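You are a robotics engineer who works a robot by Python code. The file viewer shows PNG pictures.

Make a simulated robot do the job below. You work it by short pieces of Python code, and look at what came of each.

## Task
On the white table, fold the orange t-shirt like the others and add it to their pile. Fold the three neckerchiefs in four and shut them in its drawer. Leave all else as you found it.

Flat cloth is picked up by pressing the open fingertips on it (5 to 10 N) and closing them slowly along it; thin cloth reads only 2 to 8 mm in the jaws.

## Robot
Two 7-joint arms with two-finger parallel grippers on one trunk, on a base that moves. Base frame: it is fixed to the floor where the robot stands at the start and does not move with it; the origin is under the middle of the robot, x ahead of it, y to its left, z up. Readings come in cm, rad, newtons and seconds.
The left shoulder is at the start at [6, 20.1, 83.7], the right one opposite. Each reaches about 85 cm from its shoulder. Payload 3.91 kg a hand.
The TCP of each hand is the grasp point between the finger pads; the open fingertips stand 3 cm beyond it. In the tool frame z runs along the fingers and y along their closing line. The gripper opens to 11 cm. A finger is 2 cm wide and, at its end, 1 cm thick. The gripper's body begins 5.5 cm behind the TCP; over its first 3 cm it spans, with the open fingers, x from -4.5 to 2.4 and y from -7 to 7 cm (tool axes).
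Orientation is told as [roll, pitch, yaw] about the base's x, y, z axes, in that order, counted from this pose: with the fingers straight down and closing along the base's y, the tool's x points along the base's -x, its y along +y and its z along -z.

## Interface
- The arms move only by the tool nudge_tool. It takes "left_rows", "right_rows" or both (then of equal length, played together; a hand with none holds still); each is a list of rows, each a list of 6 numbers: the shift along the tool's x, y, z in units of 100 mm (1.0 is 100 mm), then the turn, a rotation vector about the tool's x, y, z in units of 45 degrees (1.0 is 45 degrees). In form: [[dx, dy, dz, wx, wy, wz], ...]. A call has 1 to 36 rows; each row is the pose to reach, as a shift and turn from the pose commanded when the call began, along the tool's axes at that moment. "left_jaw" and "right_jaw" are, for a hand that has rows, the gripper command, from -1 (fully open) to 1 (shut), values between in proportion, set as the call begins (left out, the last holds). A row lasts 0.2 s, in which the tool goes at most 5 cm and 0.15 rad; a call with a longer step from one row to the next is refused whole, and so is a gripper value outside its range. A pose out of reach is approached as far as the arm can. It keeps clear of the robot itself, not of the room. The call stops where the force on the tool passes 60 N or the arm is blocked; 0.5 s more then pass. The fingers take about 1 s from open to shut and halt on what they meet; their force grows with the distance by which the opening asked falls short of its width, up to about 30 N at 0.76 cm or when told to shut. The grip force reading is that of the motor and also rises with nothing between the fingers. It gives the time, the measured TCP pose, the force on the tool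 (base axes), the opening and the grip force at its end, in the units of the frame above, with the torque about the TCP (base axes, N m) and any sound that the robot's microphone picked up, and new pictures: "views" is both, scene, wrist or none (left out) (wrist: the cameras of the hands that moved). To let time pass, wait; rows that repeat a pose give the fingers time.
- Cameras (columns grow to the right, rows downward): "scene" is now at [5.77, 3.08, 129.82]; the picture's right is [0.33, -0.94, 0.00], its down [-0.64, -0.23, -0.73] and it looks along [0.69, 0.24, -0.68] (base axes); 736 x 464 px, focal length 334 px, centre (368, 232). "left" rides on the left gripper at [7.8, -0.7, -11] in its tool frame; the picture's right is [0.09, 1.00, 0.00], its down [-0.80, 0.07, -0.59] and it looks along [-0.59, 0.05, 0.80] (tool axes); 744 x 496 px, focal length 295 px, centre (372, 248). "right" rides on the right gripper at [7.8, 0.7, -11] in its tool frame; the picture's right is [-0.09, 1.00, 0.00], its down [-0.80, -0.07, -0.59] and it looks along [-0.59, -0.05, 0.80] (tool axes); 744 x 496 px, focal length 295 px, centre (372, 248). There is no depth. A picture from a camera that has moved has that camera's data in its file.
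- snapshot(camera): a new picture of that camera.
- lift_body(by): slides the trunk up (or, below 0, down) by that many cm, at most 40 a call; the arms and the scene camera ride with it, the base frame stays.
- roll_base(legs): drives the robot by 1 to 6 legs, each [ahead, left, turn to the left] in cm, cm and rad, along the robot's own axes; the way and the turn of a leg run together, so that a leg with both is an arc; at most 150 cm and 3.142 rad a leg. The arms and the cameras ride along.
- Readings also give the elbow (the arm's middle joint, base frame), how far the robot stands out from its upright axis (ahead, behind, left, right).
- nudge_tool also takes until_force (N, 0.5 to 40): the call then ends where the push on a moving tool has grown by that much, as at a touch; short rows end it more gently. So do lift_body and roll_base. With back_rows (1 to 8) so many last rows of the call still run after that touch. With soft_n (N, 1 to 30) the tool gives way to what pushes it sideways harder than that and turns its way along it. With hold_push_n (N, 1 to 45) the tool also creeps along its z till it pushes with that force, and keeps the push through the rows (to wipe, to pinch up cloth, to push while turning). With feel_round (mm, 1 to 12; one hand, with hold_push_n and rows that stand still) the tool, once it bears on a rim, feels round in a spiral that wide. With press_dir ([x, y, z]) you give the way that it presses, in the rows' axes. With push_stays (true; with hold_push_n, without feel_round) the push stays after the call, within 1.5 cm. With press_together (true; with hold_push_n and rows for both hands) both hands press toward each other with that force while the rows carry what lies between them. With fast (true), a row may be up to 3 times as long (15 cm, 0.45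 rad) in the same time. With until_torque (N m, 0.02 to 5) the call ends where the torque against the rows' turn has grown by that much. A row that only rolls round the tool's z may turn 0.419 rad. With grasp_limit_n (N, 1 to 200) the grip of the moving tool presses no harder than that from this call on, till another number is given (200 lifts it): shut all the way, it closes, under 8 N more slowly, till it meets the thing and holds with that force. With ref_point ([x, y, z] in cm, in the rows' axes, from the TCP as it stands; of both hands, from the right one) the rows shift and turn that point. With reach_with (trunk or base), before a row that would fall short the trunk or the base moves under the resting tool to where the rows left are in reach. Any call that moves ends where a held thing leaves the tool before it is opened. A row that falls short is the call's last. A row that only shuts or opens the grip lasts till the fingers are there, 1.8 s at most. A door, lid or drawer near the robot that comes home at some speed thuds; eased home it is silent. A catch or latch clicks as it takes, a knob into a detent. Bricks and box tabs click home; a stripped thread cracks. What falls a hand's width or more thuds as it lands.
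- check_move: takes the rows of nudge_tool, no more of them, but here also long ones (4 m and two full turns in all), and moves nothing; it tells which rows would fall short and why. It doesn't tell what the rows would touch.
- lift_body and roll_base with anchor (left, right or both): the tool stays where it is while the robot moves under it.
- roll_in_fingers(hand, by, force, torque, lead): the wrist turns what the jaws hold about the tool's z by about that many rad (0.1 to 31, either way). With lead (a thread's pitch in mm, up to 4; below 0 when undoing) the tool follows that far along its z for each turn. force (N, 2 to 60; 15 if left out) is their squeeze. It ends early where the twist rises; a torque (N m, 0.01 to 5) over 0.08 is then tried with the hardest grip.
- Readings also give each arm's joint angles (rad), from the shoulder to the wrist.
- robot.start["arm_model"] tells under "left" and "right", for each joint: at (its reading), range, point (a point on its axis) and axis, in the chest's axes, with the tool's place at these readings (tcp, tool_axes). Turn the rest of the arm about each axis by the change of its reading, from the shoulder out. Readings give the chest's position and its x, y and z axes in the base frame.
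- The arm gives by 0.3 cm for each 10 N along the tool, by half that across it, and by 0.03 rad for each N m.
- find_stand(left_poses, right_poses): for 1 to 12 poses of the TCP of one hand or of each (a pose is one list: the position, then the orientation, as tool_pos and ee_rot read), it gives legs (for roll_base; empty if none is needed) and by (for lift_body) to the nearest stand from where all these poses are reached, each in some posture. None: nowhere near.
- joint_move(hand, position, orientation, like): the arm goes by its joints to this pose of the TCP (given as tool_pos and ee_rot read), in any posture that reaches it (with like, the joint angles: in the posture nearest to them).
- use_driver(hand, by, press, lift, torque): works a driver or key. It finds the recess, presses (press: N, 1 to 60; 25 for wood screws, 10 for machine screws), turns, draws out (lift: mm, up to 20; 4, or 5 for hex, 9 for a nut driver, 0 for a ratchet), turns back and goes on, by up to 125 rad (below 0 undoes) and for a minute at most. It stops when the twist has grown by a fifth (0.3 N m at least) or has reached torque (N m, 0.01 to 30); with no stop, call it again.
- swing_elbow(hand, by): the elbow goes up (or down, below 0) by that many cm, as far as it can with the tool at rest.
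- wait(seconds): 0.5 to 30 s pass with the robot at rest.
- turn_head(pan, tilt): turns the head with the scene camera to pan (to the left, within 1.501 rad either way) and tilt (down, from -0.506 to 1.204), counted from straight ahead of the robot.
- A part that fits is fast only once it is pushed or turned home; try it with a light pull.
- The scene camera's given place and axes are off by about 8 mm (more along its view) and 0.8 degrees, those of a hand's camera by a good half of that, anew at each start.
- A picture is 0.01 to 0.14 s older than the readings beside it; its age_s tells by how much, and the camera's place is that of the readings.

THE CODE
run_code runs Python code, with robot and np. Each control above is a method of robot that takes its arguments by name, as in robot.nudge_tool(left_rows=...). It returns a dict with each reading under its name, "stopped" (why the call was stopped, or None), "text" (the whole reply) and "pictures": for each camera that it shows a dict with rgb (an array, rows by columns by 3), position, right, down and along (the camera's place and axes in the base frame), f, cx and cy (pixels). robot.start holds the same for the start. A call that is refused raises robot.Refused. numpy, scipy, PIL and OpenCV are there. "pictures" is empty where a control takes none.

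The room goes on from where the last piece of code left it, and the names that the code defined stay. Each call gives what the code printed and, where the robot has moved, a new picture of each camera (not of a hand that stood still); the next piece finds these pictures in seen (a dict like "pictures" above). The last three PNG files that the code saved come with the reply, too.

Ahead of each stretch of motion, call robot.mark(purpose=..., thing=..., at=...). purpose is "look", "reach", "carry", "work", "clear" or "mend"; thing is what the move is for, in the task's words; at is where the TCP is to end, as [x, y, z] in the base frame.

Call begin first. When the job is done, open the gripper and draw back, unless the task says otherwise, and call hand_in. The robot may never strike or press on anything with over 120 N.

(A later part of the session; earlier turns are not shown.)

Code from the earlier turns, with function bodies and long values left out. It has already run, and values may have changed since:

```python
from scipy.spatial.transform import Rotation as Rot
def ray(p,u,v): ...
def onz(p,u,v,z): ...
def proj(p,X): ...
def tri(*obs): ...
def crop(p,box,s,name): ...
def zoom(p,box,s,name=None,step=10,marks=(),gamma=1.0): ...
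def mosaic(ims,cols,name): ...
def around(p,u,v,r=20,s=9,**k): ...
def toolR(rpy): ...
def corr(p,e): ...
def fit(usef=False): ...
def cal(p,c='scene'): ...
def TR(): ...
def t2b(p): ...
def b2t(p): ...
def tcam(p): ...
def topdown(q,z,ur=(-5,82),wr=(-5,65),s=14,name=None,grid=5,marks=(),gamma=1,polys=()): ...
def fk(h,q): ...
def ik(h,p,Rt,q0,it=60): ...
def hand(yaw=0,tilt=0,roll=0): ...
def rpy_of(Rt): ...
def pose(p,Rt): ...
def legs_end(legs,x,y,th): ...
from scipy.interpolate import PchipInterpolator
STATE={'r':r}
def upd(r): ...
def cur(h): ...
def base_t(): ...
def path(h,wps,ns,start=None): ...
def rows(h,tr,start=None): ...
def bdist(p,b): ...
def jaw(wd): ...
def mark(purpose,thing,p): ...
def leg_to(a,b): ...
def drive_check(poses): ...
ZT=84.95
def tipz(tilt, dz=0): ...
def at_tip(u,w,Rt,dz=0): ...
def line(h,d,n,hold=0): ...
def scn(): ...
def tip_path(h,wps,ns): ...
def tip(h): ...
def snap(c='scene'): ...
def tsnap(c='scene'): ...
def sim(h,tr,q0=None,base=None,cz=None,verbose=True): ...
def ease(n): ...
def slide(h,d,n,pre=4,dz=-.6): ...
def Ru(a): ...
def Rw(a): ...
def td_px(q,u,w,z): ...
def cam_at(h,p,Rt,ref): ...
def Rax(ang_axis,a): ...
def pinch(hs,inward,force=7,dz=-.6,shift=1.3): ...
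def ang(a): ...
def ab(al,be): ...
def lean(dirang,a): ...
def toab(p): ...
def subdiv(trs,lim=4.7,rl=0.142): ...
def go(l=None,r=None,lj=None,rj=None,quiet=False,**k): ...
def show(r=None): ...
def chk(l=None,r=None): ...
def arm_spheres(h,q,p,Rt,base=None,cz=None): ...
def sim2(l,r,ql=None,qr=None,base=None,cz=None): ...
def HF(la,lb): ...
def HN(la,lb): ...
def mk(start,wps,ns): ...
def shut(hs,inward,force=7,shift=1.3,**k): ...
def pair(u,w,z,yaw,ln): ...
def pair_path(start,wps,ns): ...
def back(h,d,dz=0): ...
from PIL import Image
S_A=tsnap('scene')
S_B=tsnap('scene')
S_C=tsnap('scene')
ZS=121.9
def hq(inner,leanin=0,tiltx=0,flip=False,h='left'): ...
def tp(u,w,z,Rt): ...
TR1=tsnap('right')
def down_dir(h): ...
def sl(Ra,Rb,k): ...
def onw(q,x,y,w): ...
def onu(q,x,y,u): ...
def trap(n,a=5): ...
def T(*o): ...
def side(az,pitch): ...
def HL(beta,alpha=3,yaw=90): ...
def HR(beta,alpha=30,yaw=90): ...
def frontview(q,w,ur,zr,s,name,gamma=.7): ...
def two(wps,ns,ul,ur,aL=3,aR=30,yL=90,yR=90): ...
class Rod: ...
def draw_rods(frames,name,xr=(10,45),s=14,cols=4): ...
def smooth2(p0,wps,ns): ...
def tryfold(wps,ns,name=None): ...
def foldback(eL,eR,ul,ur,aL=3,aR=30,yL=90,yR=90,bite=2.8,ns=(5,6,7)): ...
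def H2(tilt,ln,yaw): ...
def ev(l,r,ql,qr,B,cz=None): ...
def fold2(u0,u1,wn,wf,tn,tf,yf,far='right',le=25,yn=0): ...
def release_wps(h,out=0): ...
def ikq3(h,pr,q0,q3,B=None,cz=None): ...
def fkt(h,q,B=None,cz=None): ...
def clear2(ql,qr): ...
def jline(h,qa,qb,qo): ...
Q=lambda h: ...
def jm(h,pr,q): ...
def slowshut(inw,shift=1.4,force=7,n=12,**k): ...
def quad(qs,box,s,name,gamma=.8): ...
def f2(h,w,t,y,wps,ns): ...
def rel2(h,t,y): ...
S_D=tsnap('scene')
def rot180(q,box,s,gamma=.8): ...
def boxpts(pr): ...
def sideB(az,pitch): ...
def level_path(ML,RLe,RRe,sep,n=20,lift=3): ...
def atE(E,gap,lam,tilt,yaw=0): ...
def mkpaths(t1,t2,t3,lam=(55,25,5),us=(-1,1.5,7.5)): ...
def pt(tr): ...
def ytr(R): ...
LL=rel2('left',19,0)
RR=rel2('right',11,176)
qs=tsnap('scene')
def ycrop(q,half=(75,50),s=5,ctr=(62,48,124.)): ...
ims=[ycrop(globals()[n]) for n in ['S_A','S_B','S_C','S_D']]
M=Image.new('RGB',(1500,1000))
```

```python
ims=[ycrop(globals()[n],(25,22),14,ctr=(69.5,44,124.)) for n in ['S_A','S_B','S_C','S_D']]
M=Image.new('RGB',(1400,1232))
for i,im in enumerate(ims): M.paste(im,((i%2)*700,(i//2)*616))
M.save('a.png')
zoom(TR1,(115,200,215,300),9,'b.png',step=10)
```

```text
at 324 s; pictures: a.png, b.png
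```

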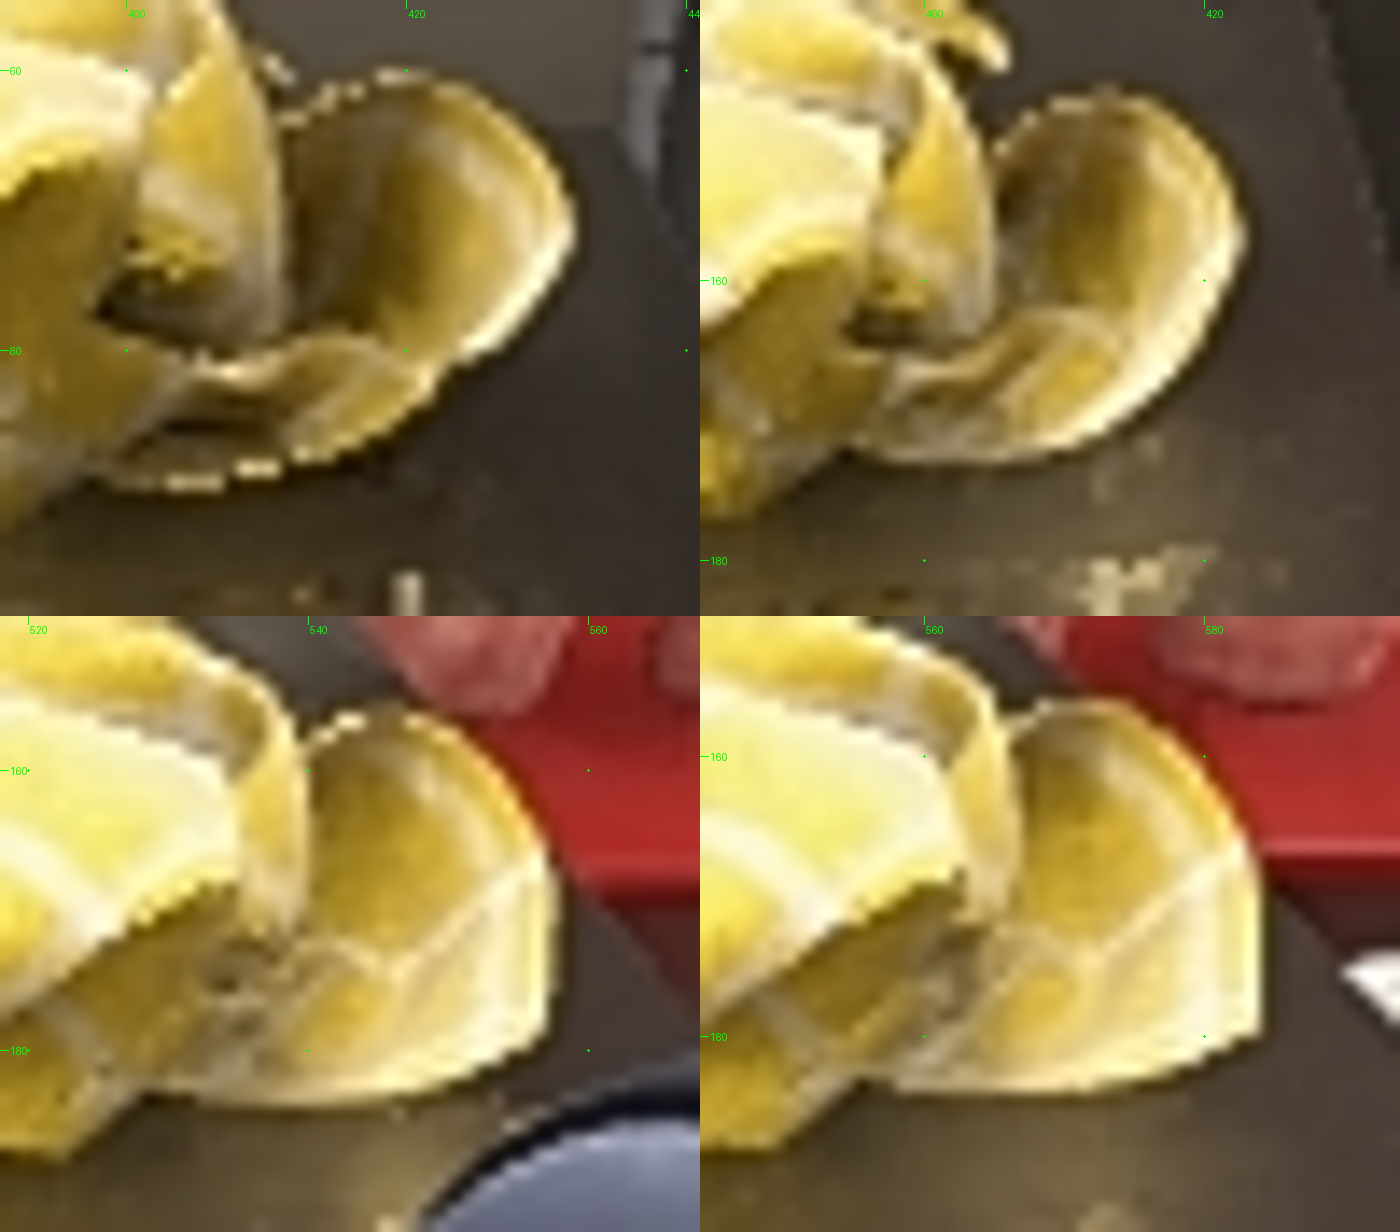

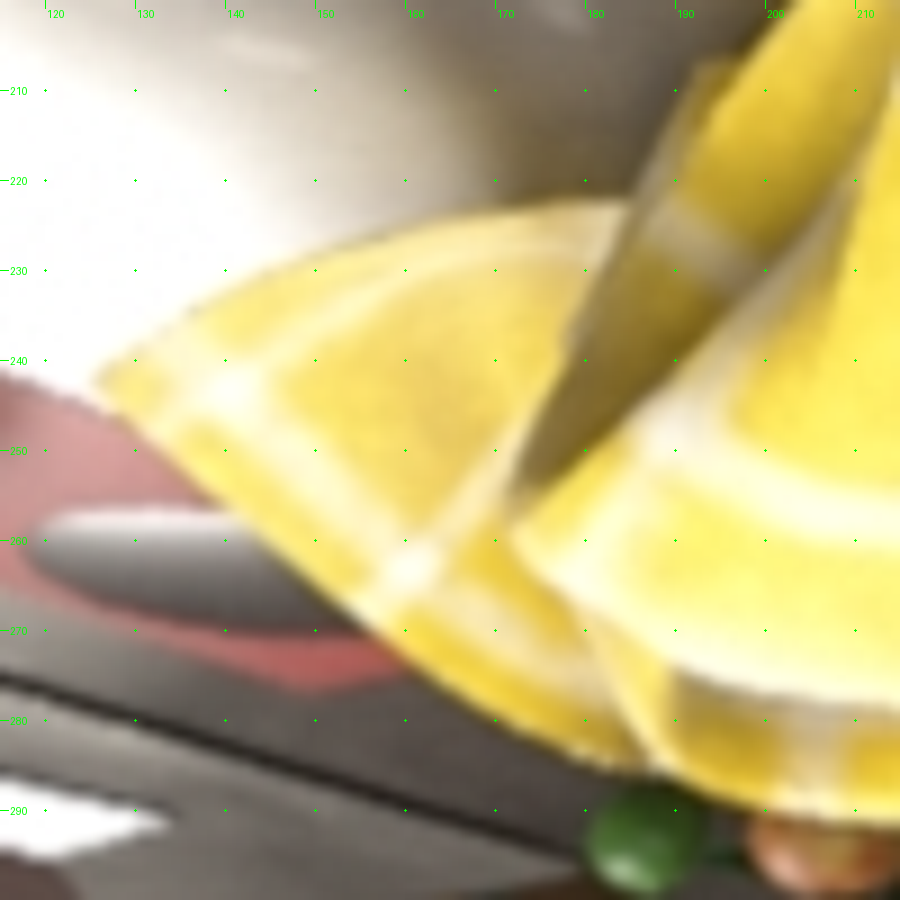

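```python
C=T((TR1,125.5,242),(S_C,557,178.5),(S_D,584,179.5))
X1=T((TR1,141,243),(S_C,554.3,177.3),(S_D,581.3,178))
X2=T((TR1,160.5,263),(S_C,554,167.5),(S_D,580.5,168))
X3=T((TR1,179,282.5),(S_C,548.5,157),(S_D,575,157.5))
for X in (C,X1,X2,X3): print([np.round(proj(q,X),1) for q in (S_A,S_B)])
X4=T((TR1,179,226.5),(S_D,567,182.5),(S_C,541,182.5))
print([np.round(proj(q,X4),1) for q in (S_A,S_B)])
```

```text
[ 71.14  40.76 124.09] [[0.0, -0.1], [-0.1, 0.4], [0.0, -0.4]]
[ 71.44  42.24 123.5 ] [[-0.1, 0.5], [0.2, 0.4], [-0.3, -0.1]]
[ 72.41  45.29 124.14] [[-0.1, 0.5], [0.3, 0.3], [-0.5, -0.1]]
[ 71.23  46.8  125.88] [[-0.2, 0.0], [0.4, 0.2], [-0.5, -0.2]]
[array([426.5,  81.3]), array([417.7, 168.4])]
[array([426.8,  82.3]), array([418.1, 167.4])]
[array([430.2,  74. ]), array([421.3, 158.3])]
[array([424.1,  62.2]), array([416.1, 148.2])]
[ 70.54  44.79 120.67] [[-0.4, 1.4], [-0.7, 0.4], [0.3, 0.2]]
[array([419.2,  93.4]), array([412.1, 172.7])]
at 324 s; pictures: none, as the robot has not moved
```

```python
YC=C.copy()
def GY(inner=108,ln=50): return lean(inner,ln)@hand(inner)
LL=tip_path('left',[(27,14.5,6.5,H2(16,-5,0)),(21.3,18,3.6,H2(12,0,0)),(21.3,18,1.7,H2(12,0,0))],[6,7,3])
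RR=tip_path('right',[(40,21,14,Ru(12)@hand(160)),(54,19,29,lean(108,25)@hand(135)),(60,20,38,lean(108,35)@hand(122))],[5,7,4])
ql_,qr_=sim2(LL,RR)
B2=(27,-25.2,1.5708)
Rg=GY(); tg=np.array([71.0,42.8,123.9])
for B in (base_t(),B2):
    q=sim('right',[tp(*(tg-Rg[:,2]*k),Rg) for k in (12,10,8,6,4,2,0)],qr_,B)
print(np.abs(np.diff(pt(RR),axis=0)).max(0), len(subdiv({'left':LL,'right':RR})['left']))
```

```text
left ikerr 0.00 reach 38..40 dq 0.04 j6 0.81..1.11 {} q [-0.08  1.03  0.47  1.88 -1.42  0.81  1.58]
right ikerr 0.00 reach 36..45 dq 0.15 j6 0.75..1.01 {} q [ 1.04 -0.08  0.63  1.62  0.18  1.01 -2.68]
arms (2.2, 'bo', 'bo', 2) j7 [ 1.54 -2.69] [ 1.82 -1.93]
right ikerr 0.00 reach 62..62 dq 0.98 j6 1.13..1.29 {'shelf': (2.5, 'body', 6)} q [ 0.65  0.72  0.59  0.58 -0.14  1.13 -2.38]
right ikerr 0.00 reach 59..59 dq 0.73 j6 0.98..1.15 {'shelf': (2.5, 'body', 6)} q [ 0.67  0.62  0.62  0.83 -0.15  0.98 -2.3 ]
[2.2 0.9 2.3] 16
at 324 s; pictures: none, as the robot has not moved
```

```python
def chain(h,poses,q0,B,n=8,pr=True):
    q=np.array(q0); Rb=Rot.from_euler('z',B[2]).as_matrix(); ob=np.array([B[0],B[1],STATE['r']['chest position'][2]]); prev=fkt(h,q,B)
    for name,ps in poses:
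        em=0
        for k in np.linspace(0,1,n+1)[1:]:
            p=prev[0]+(ps[0]-prev[0])*k; R=sl(prev[1],ps[1],k)
            q,e,er,pts=ik(h,Rb.T@(p-ob),Rb.T@R,q); em=max(em,e,er*30)
        prev=ps
        if pr: print(name,'err %.2f'%em,q.round(2),'elb',(Rb@pts[3]+ob).round(0),'reach %.0f'%np.linalg.norm(pts[5]-pts[1]))
    return q
for fl,y0 in((0,90),(180,-90)):
    print('--- flip',fl)
    Rg=lean(108,50)@hand(108-fl)
    q=chain('right',[('mid',tp(50,20,110,Ru(15)@hand(176-(176-108+fl)*.4))),('mid2',tp(62,20,125,lean(108,35)@hand(176-(176-108+fl)*.75))),('grasp',tp(*tg,Rg)),('lift',tp(48,30,143,Ru(35)@hand(100-fl))),('hang',tp(24,12,128.5,Ru(14)@hand(y0)))],Q('right'),B2)
    chain('right',[('y%d'%y,tp(24,12,128.5,Ru(14)@hand(y))) for y in (y0+45,y0+90,y0+135)],q,B2)
    chain('right',[('y%d'%y,tp(24,12,128.5,Ru(14)@hand(y))) for y in (y0-45,y0-90,y0-135)],q,B2)
    chain('right',[('level',tp(35,3,120,HR(10,30,y0))),('lay',tp(35,28,ZT+17,HR(40,30,y0))),('fold',tp(35,11.5,ZT+2,HR(45,30,y0)))],q,B2)
```

```text
--- flip 0
mid err 0.00 [ 0.55  0.23  0.77  1.88 -0.66  0.99 -2.11] elb [ 62. -13. 143.] reach 38
mid2 err 0.00 [ 0.9  -0.13  0.55  1.63  0.16  1.04 -2.66] elb [ 56. -22. 146.] reach 45
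grasp err 0.00 [ 0.65  0.61  0.56  0.83 -0.11  0.98 -2.32] elb [ 68.  -4. 136.] reach 59
lift err 0.00 [-0.18  0.36  0.44  0.76 -0.73  1.61 -1.49] elb [ 56.  -8. 144.] reach 60
hang err 0.00 [-0.56  0.41  0.54  1.33 -0.58  1.65 -0.52] elb [ 51.  -8. 145.] reach 51
y135 err 0.00 [-0.48  0.43  0.67  1.33 -0.63  1.67 -1.27] elb [ 52.  -7. 145.] reach 51
y180 err 0.00 [-0.4   0.46  0.8   1.33 -0.69  1.71 -2.01] elb [ 52.  -5. 144.] reach 51
y225 err 0.00 [-0.33  0.51  0.95  1.33 -0.75  1.74 -2.75] elb [ 52.  -4. 143.] reach 51
y45 err 0.00 [-0.65  0.39  0.41  1.33 -0.54  1.63  0.24] elb [ 51.  -9. 146.] reach 51
y0 err 0.00 [-0.73  0.38  0.29  1.33 -0.5   1.61  0.99] elb [ 50. -10. 146.] reach 51
y-45 err 0.00 [-0.81  0.37  0.17  1.33 -0.46  1.59  1.75] elb [ 50. -11. 146.] reach 51
level err 0.00 [-0.14 -0.28  0.25  2.1   0.2   1.12 -1.32] elb [ 60. -29. 144.] reach 32
lay err 0.00 [ 0.33  0.57  0.48  2.03  0.47 -0.01 -2.35] elb [ 63.  -2. 138.] reach 34
fold err 0.00 [ 0.85  1.21  0.56  2.5  -0.17 -0.87 -2.52] elb [ 74.   2. 117.] reach 21
--- flip 180
mid err 0.00 [ 0.33  0.2   0.51  1.88 -0.59  0.96 -0.91] elb [ 61. -13. 144.] reach 38
mid2 err 0.00 [ 0.62 -0.11  0.31  1.62  0.1   1.04 -0.26] elb [ 57. -22. 146.] reach 45
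grasp err 0.00 [0.5  0.57 0.22 0.83 0.17 0.98 0.7 ] elb [ 65.  -3. 137.] reach 59
lift err 0.00 [-0.36  0.35  0.1   0.76 -0.56  1.56  1.6 ] elb [ 54.  -9. 145.] reach 60
hang err 0.00 [-0.78  0.38  0.22  1.33 -0.48  1.6   2.54] elb [ 50. -11. 146.] reach 51
y-45 err 0.00 [-0.7   0.39  0.34  1.33 -0.51  1.62  1.79] elb [ 50. -10. 146.] reach 51
y0 err 0.00 [-0.61  0.4   0.46  1.33 -0.56  1.64  1.03] elb [ 51.  -9. 145.] reach 51
y45 err 0.00 [-0.53  0.42  0.59  1.33 -0.6   1.66  0.28] elb [ 51.  -8. 145.] reach 51
y-135 err 0.21 [-1.54  0.5  -0.94  1.33 -0.02  1.51  2.97] elb [ 42. -19. 147.] reach 51
y-180 err 0.03 [-1.53  1.33 -2.21  1.33  1.06  1.98  2.97] elb [ 19. -18. 133.] reach 51
y-225 err 22.37 [-1.36  1.48 -2.49  1.25  1.24  1.98  2.97] elb [ 17. -12. 128.] reach 53
level err 0.00 [-0.48 -0.27 -0.01  2.1   0.1   1.1   1.93] elb [ 62. -27. 143.] reach 32
lay err 0.00 [ 0.35  0.58  0.5   2.03  1.04 -0.02  0.22] elb [ 63.  -2. 138.] reach 34
fold err 0.00 [ 1.08  1.38  0.75  2.5   0.03 -0.85  0.23] elb [ 77.  -4. 110.] reach 21
at 324 s; pictures: none, as the robot has not moved
```

```python
LL=tip_path('left',[(28,13,6.5,H2(17,-7,0)),(21.3,18,3.6,H2(12,0,0)),(21.3,18,1.7,H2(12,0,0))],[5,7,3])
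RR=tip_path('right',[(42,22,15,Ru(12)@hand(160)),(54,20,30,lean(108,27)@hand(135)),(60,20,39,lean(108,37)@hand(122))],[5,6,4])
sim2(LL,RR); print(len(subdiv({'left':LL,'right':RR})['left']))
mark('reach','pink neckerchief',(21.3,17.4,ZT+4.6))
go(LL,RR,lj=jaw(8),rj=jaw(3.0))
qs=tsnap('scene'); ql=tsnap('left'); qr=tsnap('right'); YR0=qr
topdown(qs,ZT,(0,60),(0,40),18,'a.png')
```

```text
left ikerr 0.00 reach 38..40 dq 0.05 j6 0.81..1.12 {} q [-0.08  1.03  0.47  1.88 -1.41  0.81  1.58]
right ikerr 0.00 reach 37..45 dq 0.17 j6 0.75..1.01 {} q [ 1.09 -0.1   0.65  1.62  0.24  1.01 -2.73]
arms (4.1, 'bo', 'bo', 1) j7 [ 1.54 -2.73] [ 1.82 -2.01]
15
left tip [21.24 18.02  1.64] ytr [-0. 12. -0.] F [-0.  -0.1  0.5] jaw 8.03 0.1 elb [ -1.   9. 131.] q [-0.09  1.02  0.46  1.9  -1.43  0.79  1.6 ]
right tip [59.81 20.11 39.12] ytr [120.  -8. -36.] F [0.  0.3 0.1] jaw 3.03 0.0 elb [ 52. -22. 146.] q [ 0.97 -0.1   0.55  1.62  0.22  1.02 -2.71]
t 327.7 base [ 22.574 -25.919   1.57 ] chest z 113.66
at 328 s; pictures: scene, right, left, a.png
```

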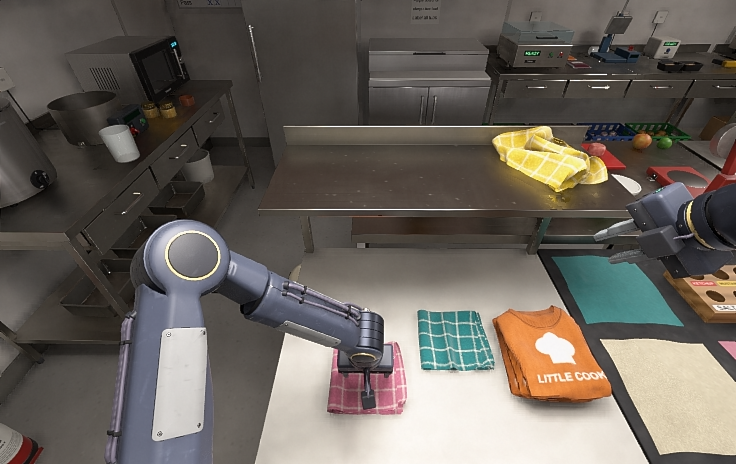

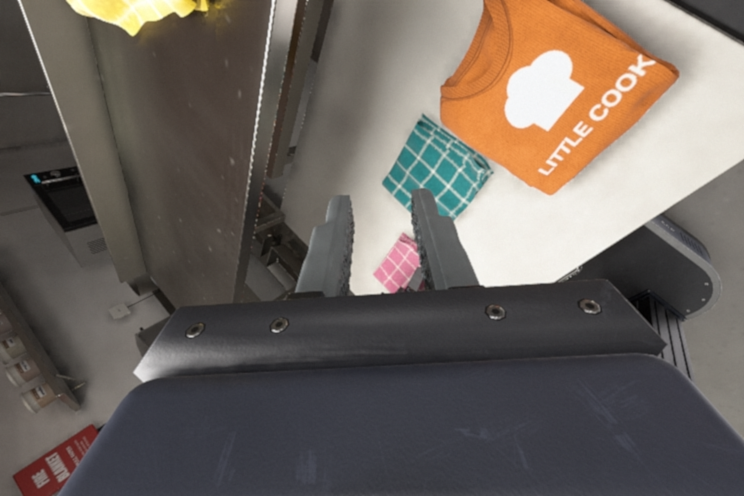

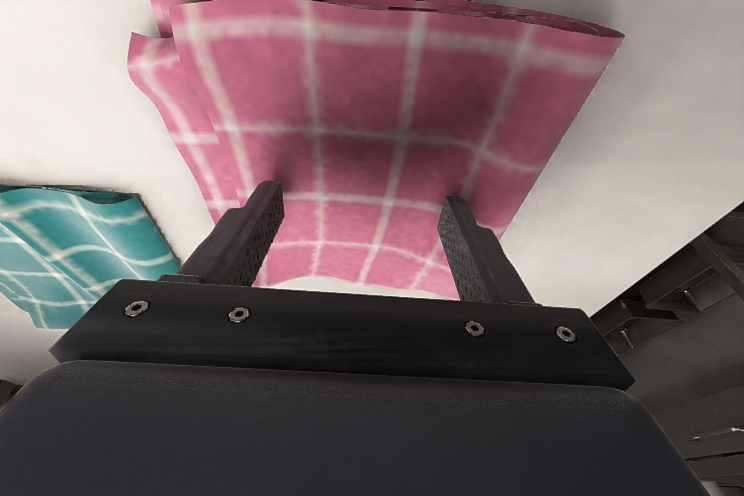

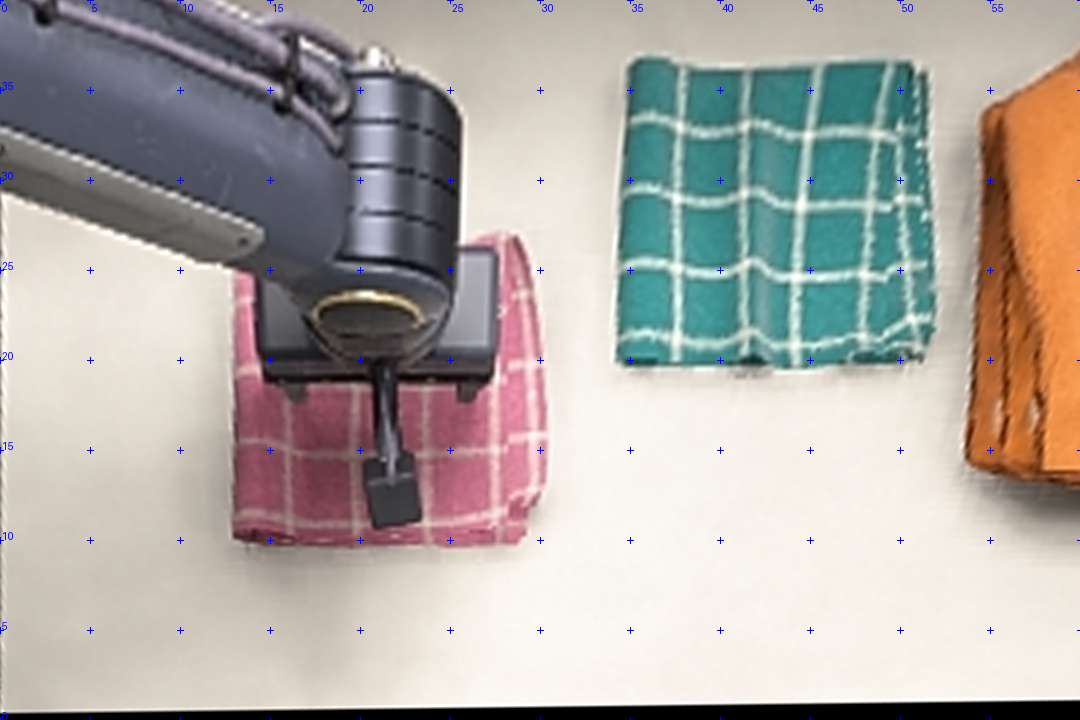

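```python
p,Rt=cur('left'); p=p+[0,0,-.9]
pts=np.array([[0,0],[.5,-3.5],[2,-7],[5.5,-8.6],[13,-8.7],[21.3,-8.6]])
s=np.r_[0,np.cumsum(np.linalg.norm(np.diff(pts,axis=0),axis=1))]
f=PchipInterpolator(s,pts)
LL=[(p,Rt)]*4+[(p+np.r_[f(k*s[-1]),0],Rt) for k in trap(16,4)]
sim('left',LL)
mark('carry','pink neckerchief',p+[21.3,-8.6,0])
go(LL,None,hold_push_n=4,press_dir=down_dir('left'))
qs=tsnap('scene'); ql=tsnap('left')
topdown(qs,ZT,(0,60),(-3,40),18,'a.png')
```

```text
left ikerr 0.00 reach 34..47 dq 0.09 j6 0.78..1.02 {} q [-0.57  1.37  0.58  1.52 -1.32  1.02  1.84]
left tip [42.56  9.39  0.55] ytr [ 0. 12.  0.] F [-1.2 -0.4  3.5] jaw 8.03 0.1 elb [ 17.   8. 127.] q [-0.59  1.35  0.54  1.52 -1.28  0.99  1.83]
right tip [59.84 20.13 39.13] ytr [120.  -8. -36.] F [0.2 0.2 0.2] jaw 3.03 0.1 elb [ 52. -22. 146.] q [ 0.96 -0.1   0.55  1.62  0.22  1.02 -2.71]
t 332.1 base [ 22.574 -25.919   1.57 ] chest z 113.67
at 332 s; pictures: scene, left, a.png
```

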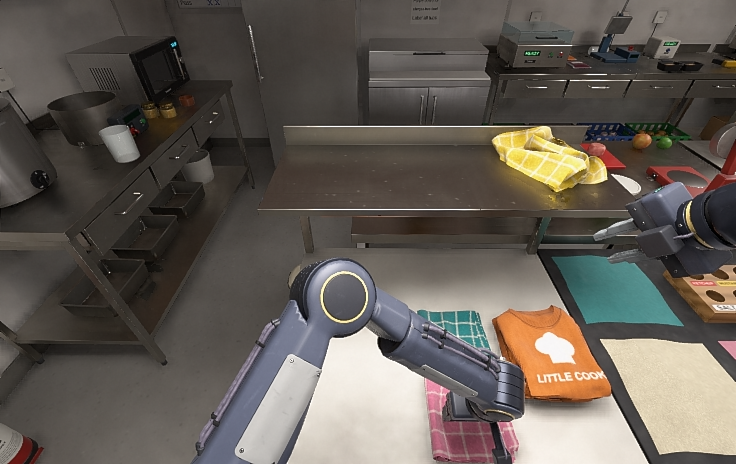

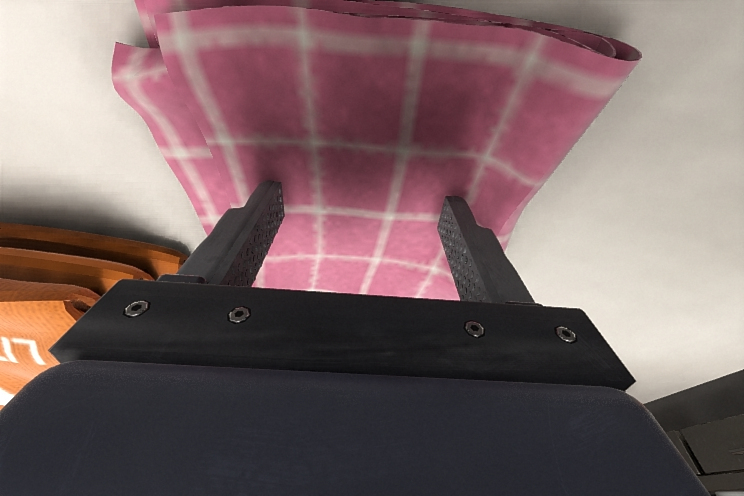

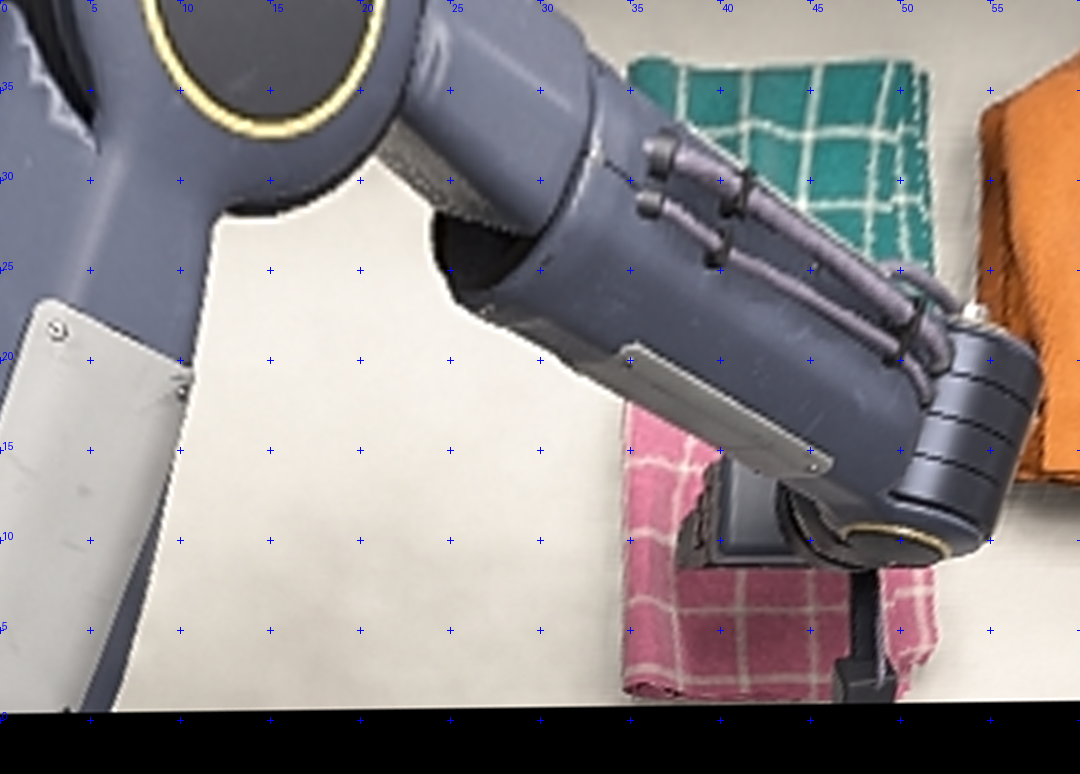

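```python
def atG(E,gap,inner=108,ln=50):
    R=GY(inner,ln); d=np.array([np.cos(np.radians(inner)),np.sin(np.radians(inner)),0]); c=d*np.cos(np.radians(ln))+np.array([0,0,np.sin(np.radians(ln))])
    return tp(*(np.array(E)+c*gap/2),R)
dY=np.array([np.cos(np.radians(108)),np.sin(np.radians(108)),0])
Epre=np.array([71.3,40.8,ZS+3.2])-3.5*dY
B2=(27,-25.2,1.5708); sh=np.array([B2[0]-base_t()[0],B2[1]-base_t()[1],0])
Pp=atG(Epre-sh,3.0)
LL=tip_path('left',[(42.3,9.4,3.5,H2(12,0,0)),(30,9,11,sl(H2(12,0,0),side(0,20),.3)),(-2,10,16,side(0,20))],[2,5,12])
RR=path('right',[tp(64,28,127,lean(108,44)@hand(114)),Pp],[9,10])
ql_,qr_=sim2(LL,RR); print(len(subdiv({'left':LL,'right':RR})['left']))
Eg=np.array([71.3,40.8,ZS+.75])+2.2*dY
sim('right',[atG(Epre,3),atG(Eg-3*dY,3),atG(Eg,3),atG(Eg,0)],qr_,B2)
for ps in [side(0,20),side(20,10),side(-20,10),sideB(0,10)]:
    chain('left',[('grip',tp(15,12,97,ps))],ql_,B2)
```

```text
left ikerr 0.00 reach 33..47 dq 0.16 j6 0.75..1.24 {} q [ 1.51  1.03  1.21  1.8  -0.14  1.24  1.28]
right ikerr 0.00 reach 46..58 dq 0.04 j6 1.00..1.02 {} q [ 0.75  0.48  0.56  0.95 -0.    1.   -2.37]
arms (12.7, 'cam', 'sh', 3) j7 [ 1.27 -2.68] [ 1.84 -2.37]
19
right ikerr 0.00 reach 58..60 dq 0.12 j6 0.93..1.00 {'shelf': (1.3, 'body', 3)} q [ 0.65  0.6   0.53  0.88 -0.07  0.93 -2.34]
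grip err 0.00 [ 1.27  1.15  1.09  1.99 -0.21  0.82  1.37] elb [-26. -10. 117.] reach 35
grip err 0.00 [ 1.53  1.31  1.1   2.19 -0.14  0.49  1.24] elb [-27. -18. 111.] reach 30
grip err 0.00 [ 1.1   1.33  1.07  1.68 -0.2   1.28  1.27] elb [-23.  -4. 111.] reach 43
grip err 5.43 [-0.22  1.24 -1.03  1.93  1.41  1.98  2.97] elb [ 10.  12. 127.] reach 37
at 332 s; pictures: none, as the robot has not moved
```

```python
print('side table edge',onz(qs,68,233,90).round(0),onz(qs,232,80,90).round(0))
mark('reach','yellow neckerchief',atG(Epre,3)[0])
go(LL,RR,lj=jaw(2.4),rj=jaw(3.0))
YR1=tsnap('right')
upd(robot.roll_base(legs=[leg_to(base_t(),B2)])); show()
qs=tsnap('scene'); YR2=tsnap('right'); S_F=qs
Image.fromarray(np.hstack([YR1['rgb'],YR2['rgb']])).save('a.png')
```

```text
side table edge [-78.  63.  90.] [-79. 232.  90.]
left tip [-2.13 10.05 15.8 ] ytr [ 90. -70.  -0.] F [-0.3 -0.6  0. ] jaw 2.37 0.1 elb [-31. -18. 120.] q [ 1.52  1.03  1.22  1.81 -0.14  1.25  1.28]
right tip [67.62 37.65 41.45] ytr [108.  -1. -50.] F [-0.7  0.4  0.1] jaw 3.03 0.0 elb [ 63.  -9. 138.] q [ 0.78  0.46  0.61  0.97 -0.03  0.98 -2.36]
t 336.9 base [ 22.574 -25.919   1.57 ] chest z 113.65
left tip [ 2.38 10.72 15.81] ytr [ 90. -70.  -0.] F [-0.5 -0.3  0.2] jaw 2.37 0.1 elb [-26. -18. 120.] q [ 1.52  1.03  1.22  1.81 -0.14  1.25  1.28]
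right tip [72.17 38.27 41.41] ytr [108.  -0. -50.] F [-0.   0.4  0.6] jaw 3.03 0.1 elb [ 68.  -9. 138.] q [ 0.78  0.46  0.61  0.97 -0.02  0.99 -2.37]
t 338.2 base [ 26.617 -25.138   1.568] chest z 113.65
at 338 s; pictures: scene, right, left, a.png
```

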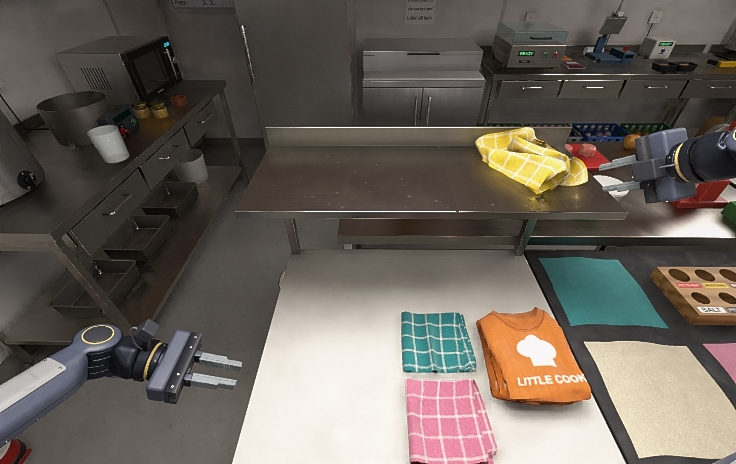

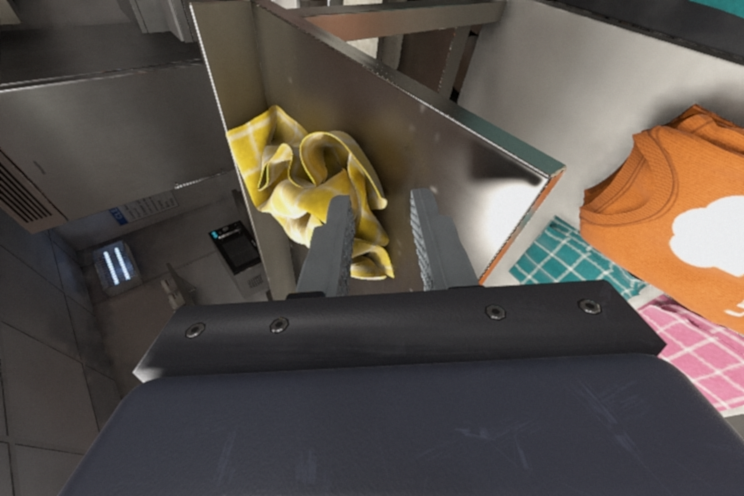

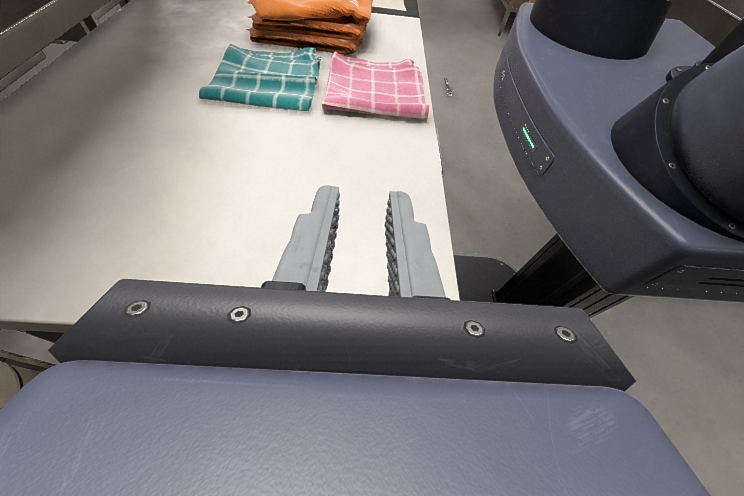

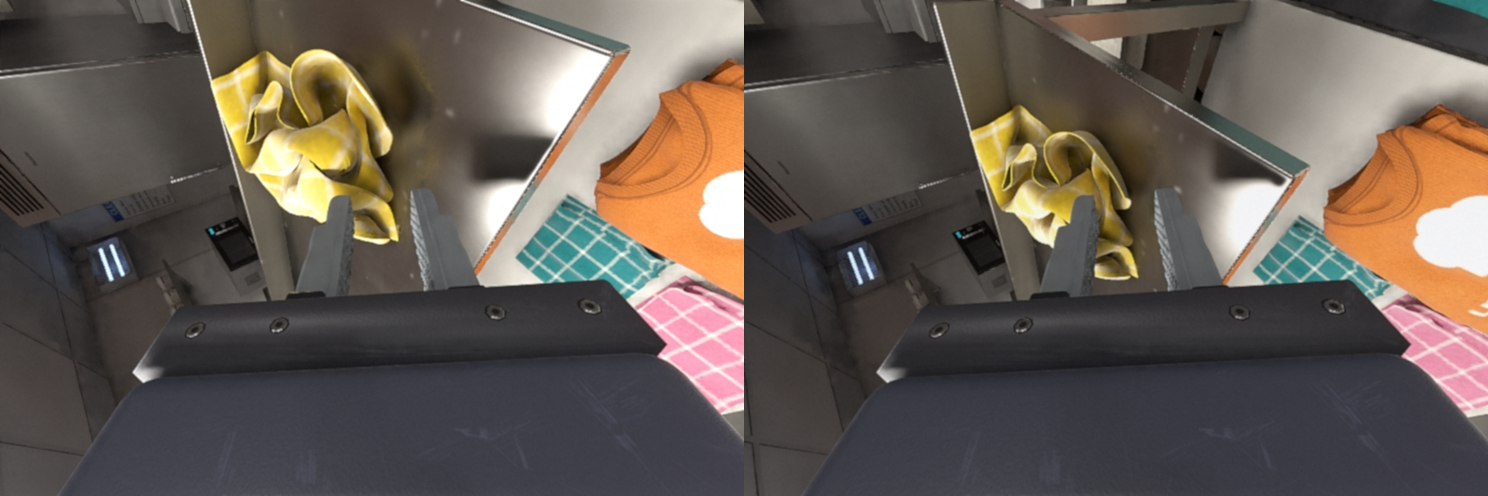

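```python
mk_=lambda q:[tuple(proj(q,X)) for X in (YC,X1,X2,X3)]
a=zoom(YR1,(280,40,420,200),5.5,None,step=20,marks=mk_(YR1),gamma=.8); b=zoom(YR2,(280,110,420,270),5.5,None,step=20,marks=mk_(YR2),gamma=.8)
M=Image.new('RGB',(a.width*2,a.height)); M.paste(a,(0,0)); M.paste(b,(a.width,0)); M.save('a.png')
print(mk_(YR1),mk_(YR2))
print('shelf corner',T((YR1,627,52),(YR2,564,169)))
```

```text
[(np.float64(386.8829833676772), np.float64(108.3674447134153)), (np.float64(378.1876782526714), np.float64(89.3022415842191)), (np.float64(337.00435080785405), np.float64(51.58096497876039)), (np.float64(297.09954427364073), np.float64(69.0605770705697))] [(np.float64(382.03549373574526), np.float64(183.98863734657374)), (np.float64(374.8857877653899), np.float64(165.1994014341859)), (np.float64(340.19271883088135), np.float64(132.43385031058546)), (np.float64(306.42978669246565), np.float64(144.54977450593026))]
[ 75.72  33.   120.5 ] [[-0.4, -0.1], [0.2, 0.1]]
shelf corner [ 75.717  33.003 120.497]
at 338 s; pictures: a.png
```

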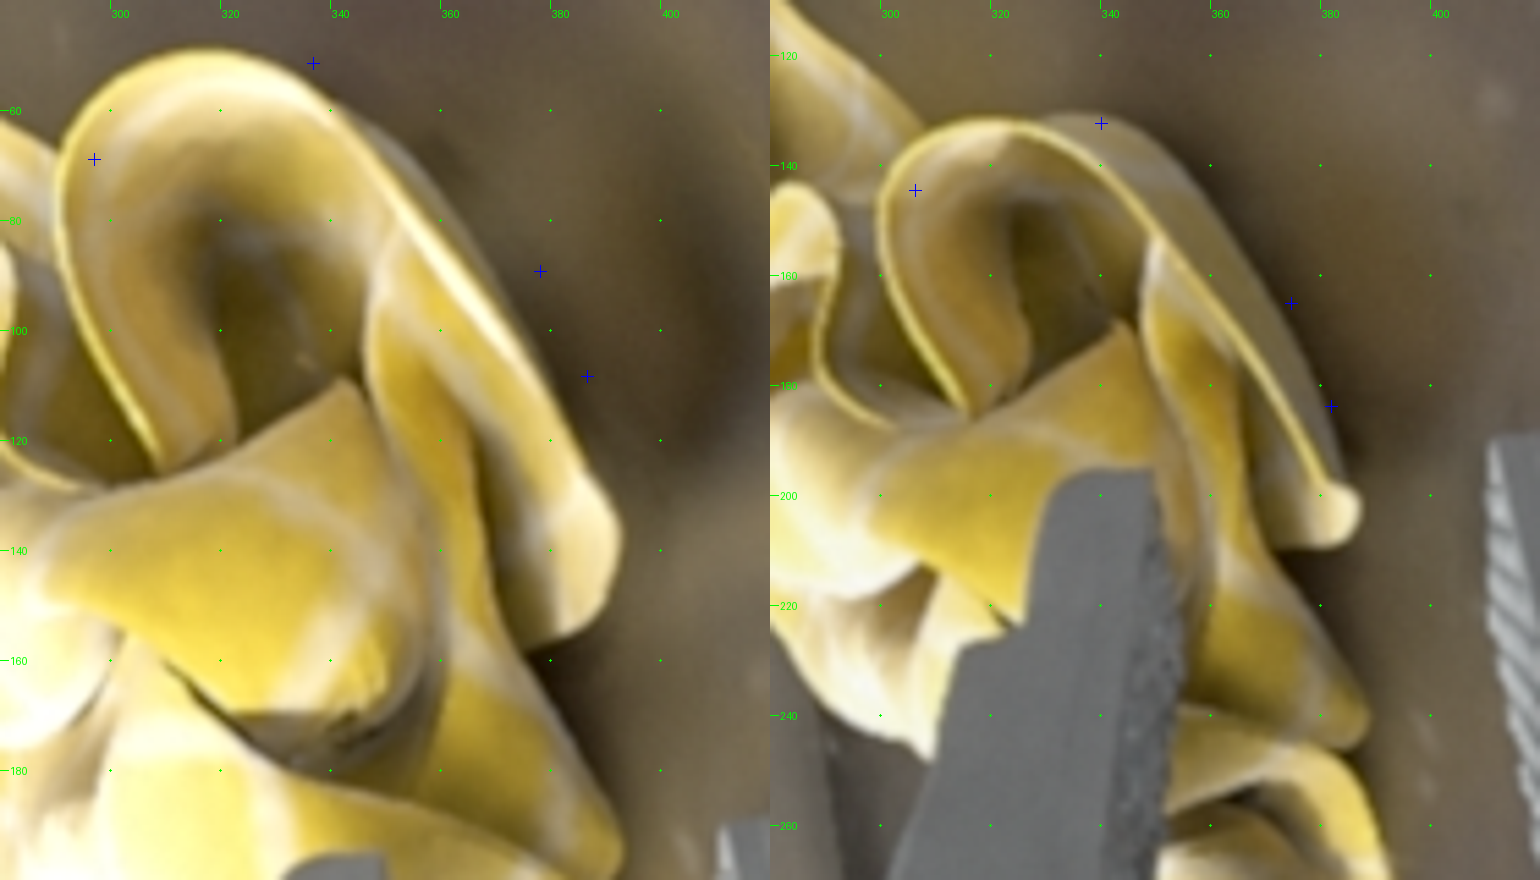

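```python
a=zoom(YR1,(350,90,410,170),12,None,step=10,gamma=1.3); b=zoom(YR2,(350,150,410,230),12,None,step=10,gamma=1.0)
M=Image.new('RGB',(a.width*2,a.height)); M.paste(a,(0,0)); M.paste(b,(a.width,0)); M.save('a.png')
Ca=T((YR1,384,122),(YR2,380,198))
print([np.round(proj(q,Ca),1) for q in (TR1,S_A,S_B,S_C,S_D,S_F)])
Cb=T((YR1,384,122),(YR2,380,198),(TR1,125.5,242))
print('TR1 ray',[np.round(onu(TR1,125.5,242,u),1) for u in (69,70,71,72)])
for u in (69,70,71,72): print(u,[np.round(proj(q,onu(TR1,125.5,242,u)),0) for q in (YR1,YR2,S_A,S_B,S_C,S_D)])
zoom(S_F,(545,140,605,200),14,'b.png',step=10)
```

```text
[ 70.97  39.96 124.95] [[0.3, -0.0], [-0.3, -0.0]]
[array([114.4, 246.5]), array([426.6,  77.6]), array([417.6, 166.7]), array([559.2, 177.3]), array([586.8, 177.5]), array([590.7, 179.3])]
[ 70.54  40.4  124.46] [[0.5, 2.0], [0.2, -1.5], [-0.0, 0.6]]
TR1 ray [array([ 69. ,  39.4, 125.2]), array([ 70. ,  40. , 124.7]), array([ 71. ,  40.7, 124.2]), array([ 72. ,  41.3, 123.7])]
69 [array([382., 162.]), array([378., 227.]), array([416.,  77.]), array([409., 167.]), array([551., 178.]), array([579., 178.])]
70 [array([384., 138.]), array([380., 207.]), array([421.,  79.]), array([413., 168.]), array([554., 178.]), array([581., 178.])]
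71 [array([386., 112.]), array([382., 187.]), array([426.,  81.]), array([417., 168.]), array([557., 179.]), array([584., 179.])]
72 [array([389.,  86.]), array([383., 166.]), array([430.,  83.]), array([421., 169.]), array([559., 179.]), array([586., 179.])]
at 338 s; pictures: a.png, b.png
```

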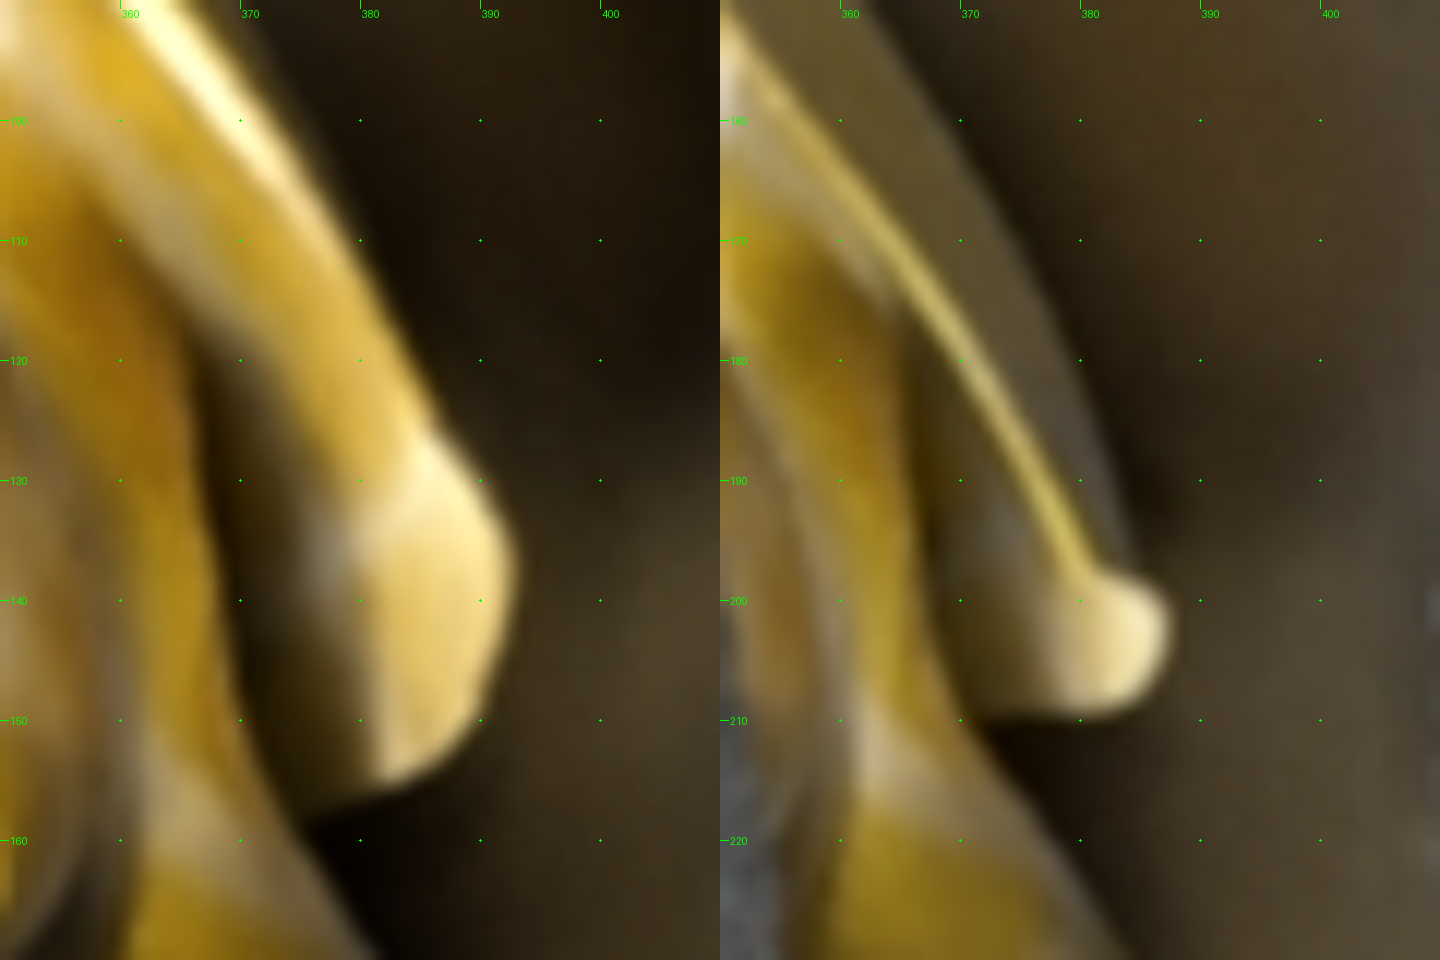

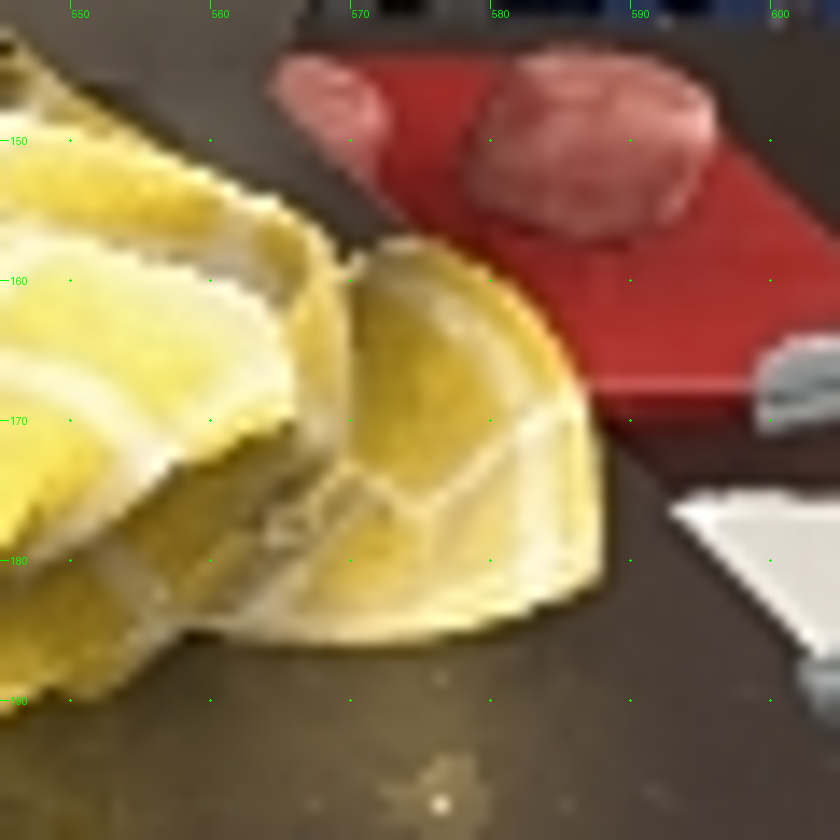

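```python
def curve3(qa,pa,qb,pb,ur=(60,75)):
    pb=np.array(pb,float); s=np.r_[0,np.cumsum(np.linalg.norm(np.diff(pb,axis=0),axis=1))]; cb=PchipInterpolator(s,pb)(np.linspace(0,s[-1],200)); out=[]
    for x,y in pa:
        Xs=[onu(qa,x,y,u) for u in np.arange(*ur,.05)]; d=[np.linalg.norm(cb-np.array(proj(qb,X)),axis=1).min() for X in Xs]; k=int(np.argmin(d)); out.append(np.r_[Xs[k]-[0,0,ZS],d[k]])
    return np.array(out).round(1)
print(curve3(TR1,[(125.5,242),(135,235),(145,230),(160,225),(175,222.5),(185,222.3)],YR1,[(385,126),(390,131),(393,138),(391,147),(388,153),(381,155.5),(374,158)]))
print(curve3(TR1,[(125.5,242),(135,251),(145,260),(155,269),(165,277),(175,282.5),(185,285.5)],YR2,[(380,198),(372,184),(364,171),(355,159),(346,147),(338,139),(328,133),(318,132),(308,135),(301,144)],(68,75)))
```

```text
[[69.3 39.6  3.1  0.1]
 [69.  39.9  2.4  0.1]
 [68.8 40.4  1.7  0.1]
 [68.8 41.6  0.6  0.1]
 [67.3 41.8  0.6  0.1]
 [66.9 42.3  0.3  0.3]]
[[70.4 40.3  2.6  0.7]
 [71.2 41.8  2.6  0.1]
 [72.  43.4  2.7  0.4]
 [72.5 45.   2.9  0.1]
 [72.3 46.1  3.4  0.3]
 [71.8 46.9  3.9  0.5]
 [71.  47.4  4.2  1.1]]
at 338 s; pictures: none, as the robot has not moved
```

```python
C0=np.array([70.6,40.4,ZS])
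RR=path('right',[atG(C0-2*dY+[0,0,1.75],3),atG(C0+[0,0,1.15],3),atG(C0+2.2*dY+[0,0,.95],3)],[3,3,3])
sim('right',RR)
mark('reach','yellow neckerchief',RR[-1][0])
go(None,RR)
YR3=tsnap('right'); qs=tsnap('scene')
a=zoom(YR3,(280,110,480,310),4.5,None,step=20,gamma=.8); b=zoom(qs,(535,135,635,235),9,None,step=20,gamma=.8)
M=Image.new('RGB',(1800,900)); M.paste(a,(0,0)); M.paste(b,(900,0)); M.save('a.png')
```

```text
right ikerr 0.00 reach 57..59 dq 0.03 j6 0.95..0.98 {'shelf': (2.6, 'body', 8)} q [ 0.62  0.61  0.56  0.84 -0.12  0.97 -2.3 ]
left tip [ 2.31 10.72 15.8 ] ytr [ 90. -70.  -0.] F [-0.2 -0.7  0.3] jaw 2.37 0.1 elb [-26. -18. 120.] q [ 1.52  1.03  1.22  1.81 -0.14  1.25  1.28]
right tip [69.52 43.46 39.03] ytr [108.  -0. -50.] F [-0.2  0.7  0.5] jaw 3.03 0.0 elb [ 67.  -4. 136.] q [ 0.63  0.59  0.56  0.87 -0.12  0.95 -2.29]
t 340.4 base [ 26.617 -25.138   1.568] chest z 113.65
at 340 s; pictures: scene, right, a.png
```

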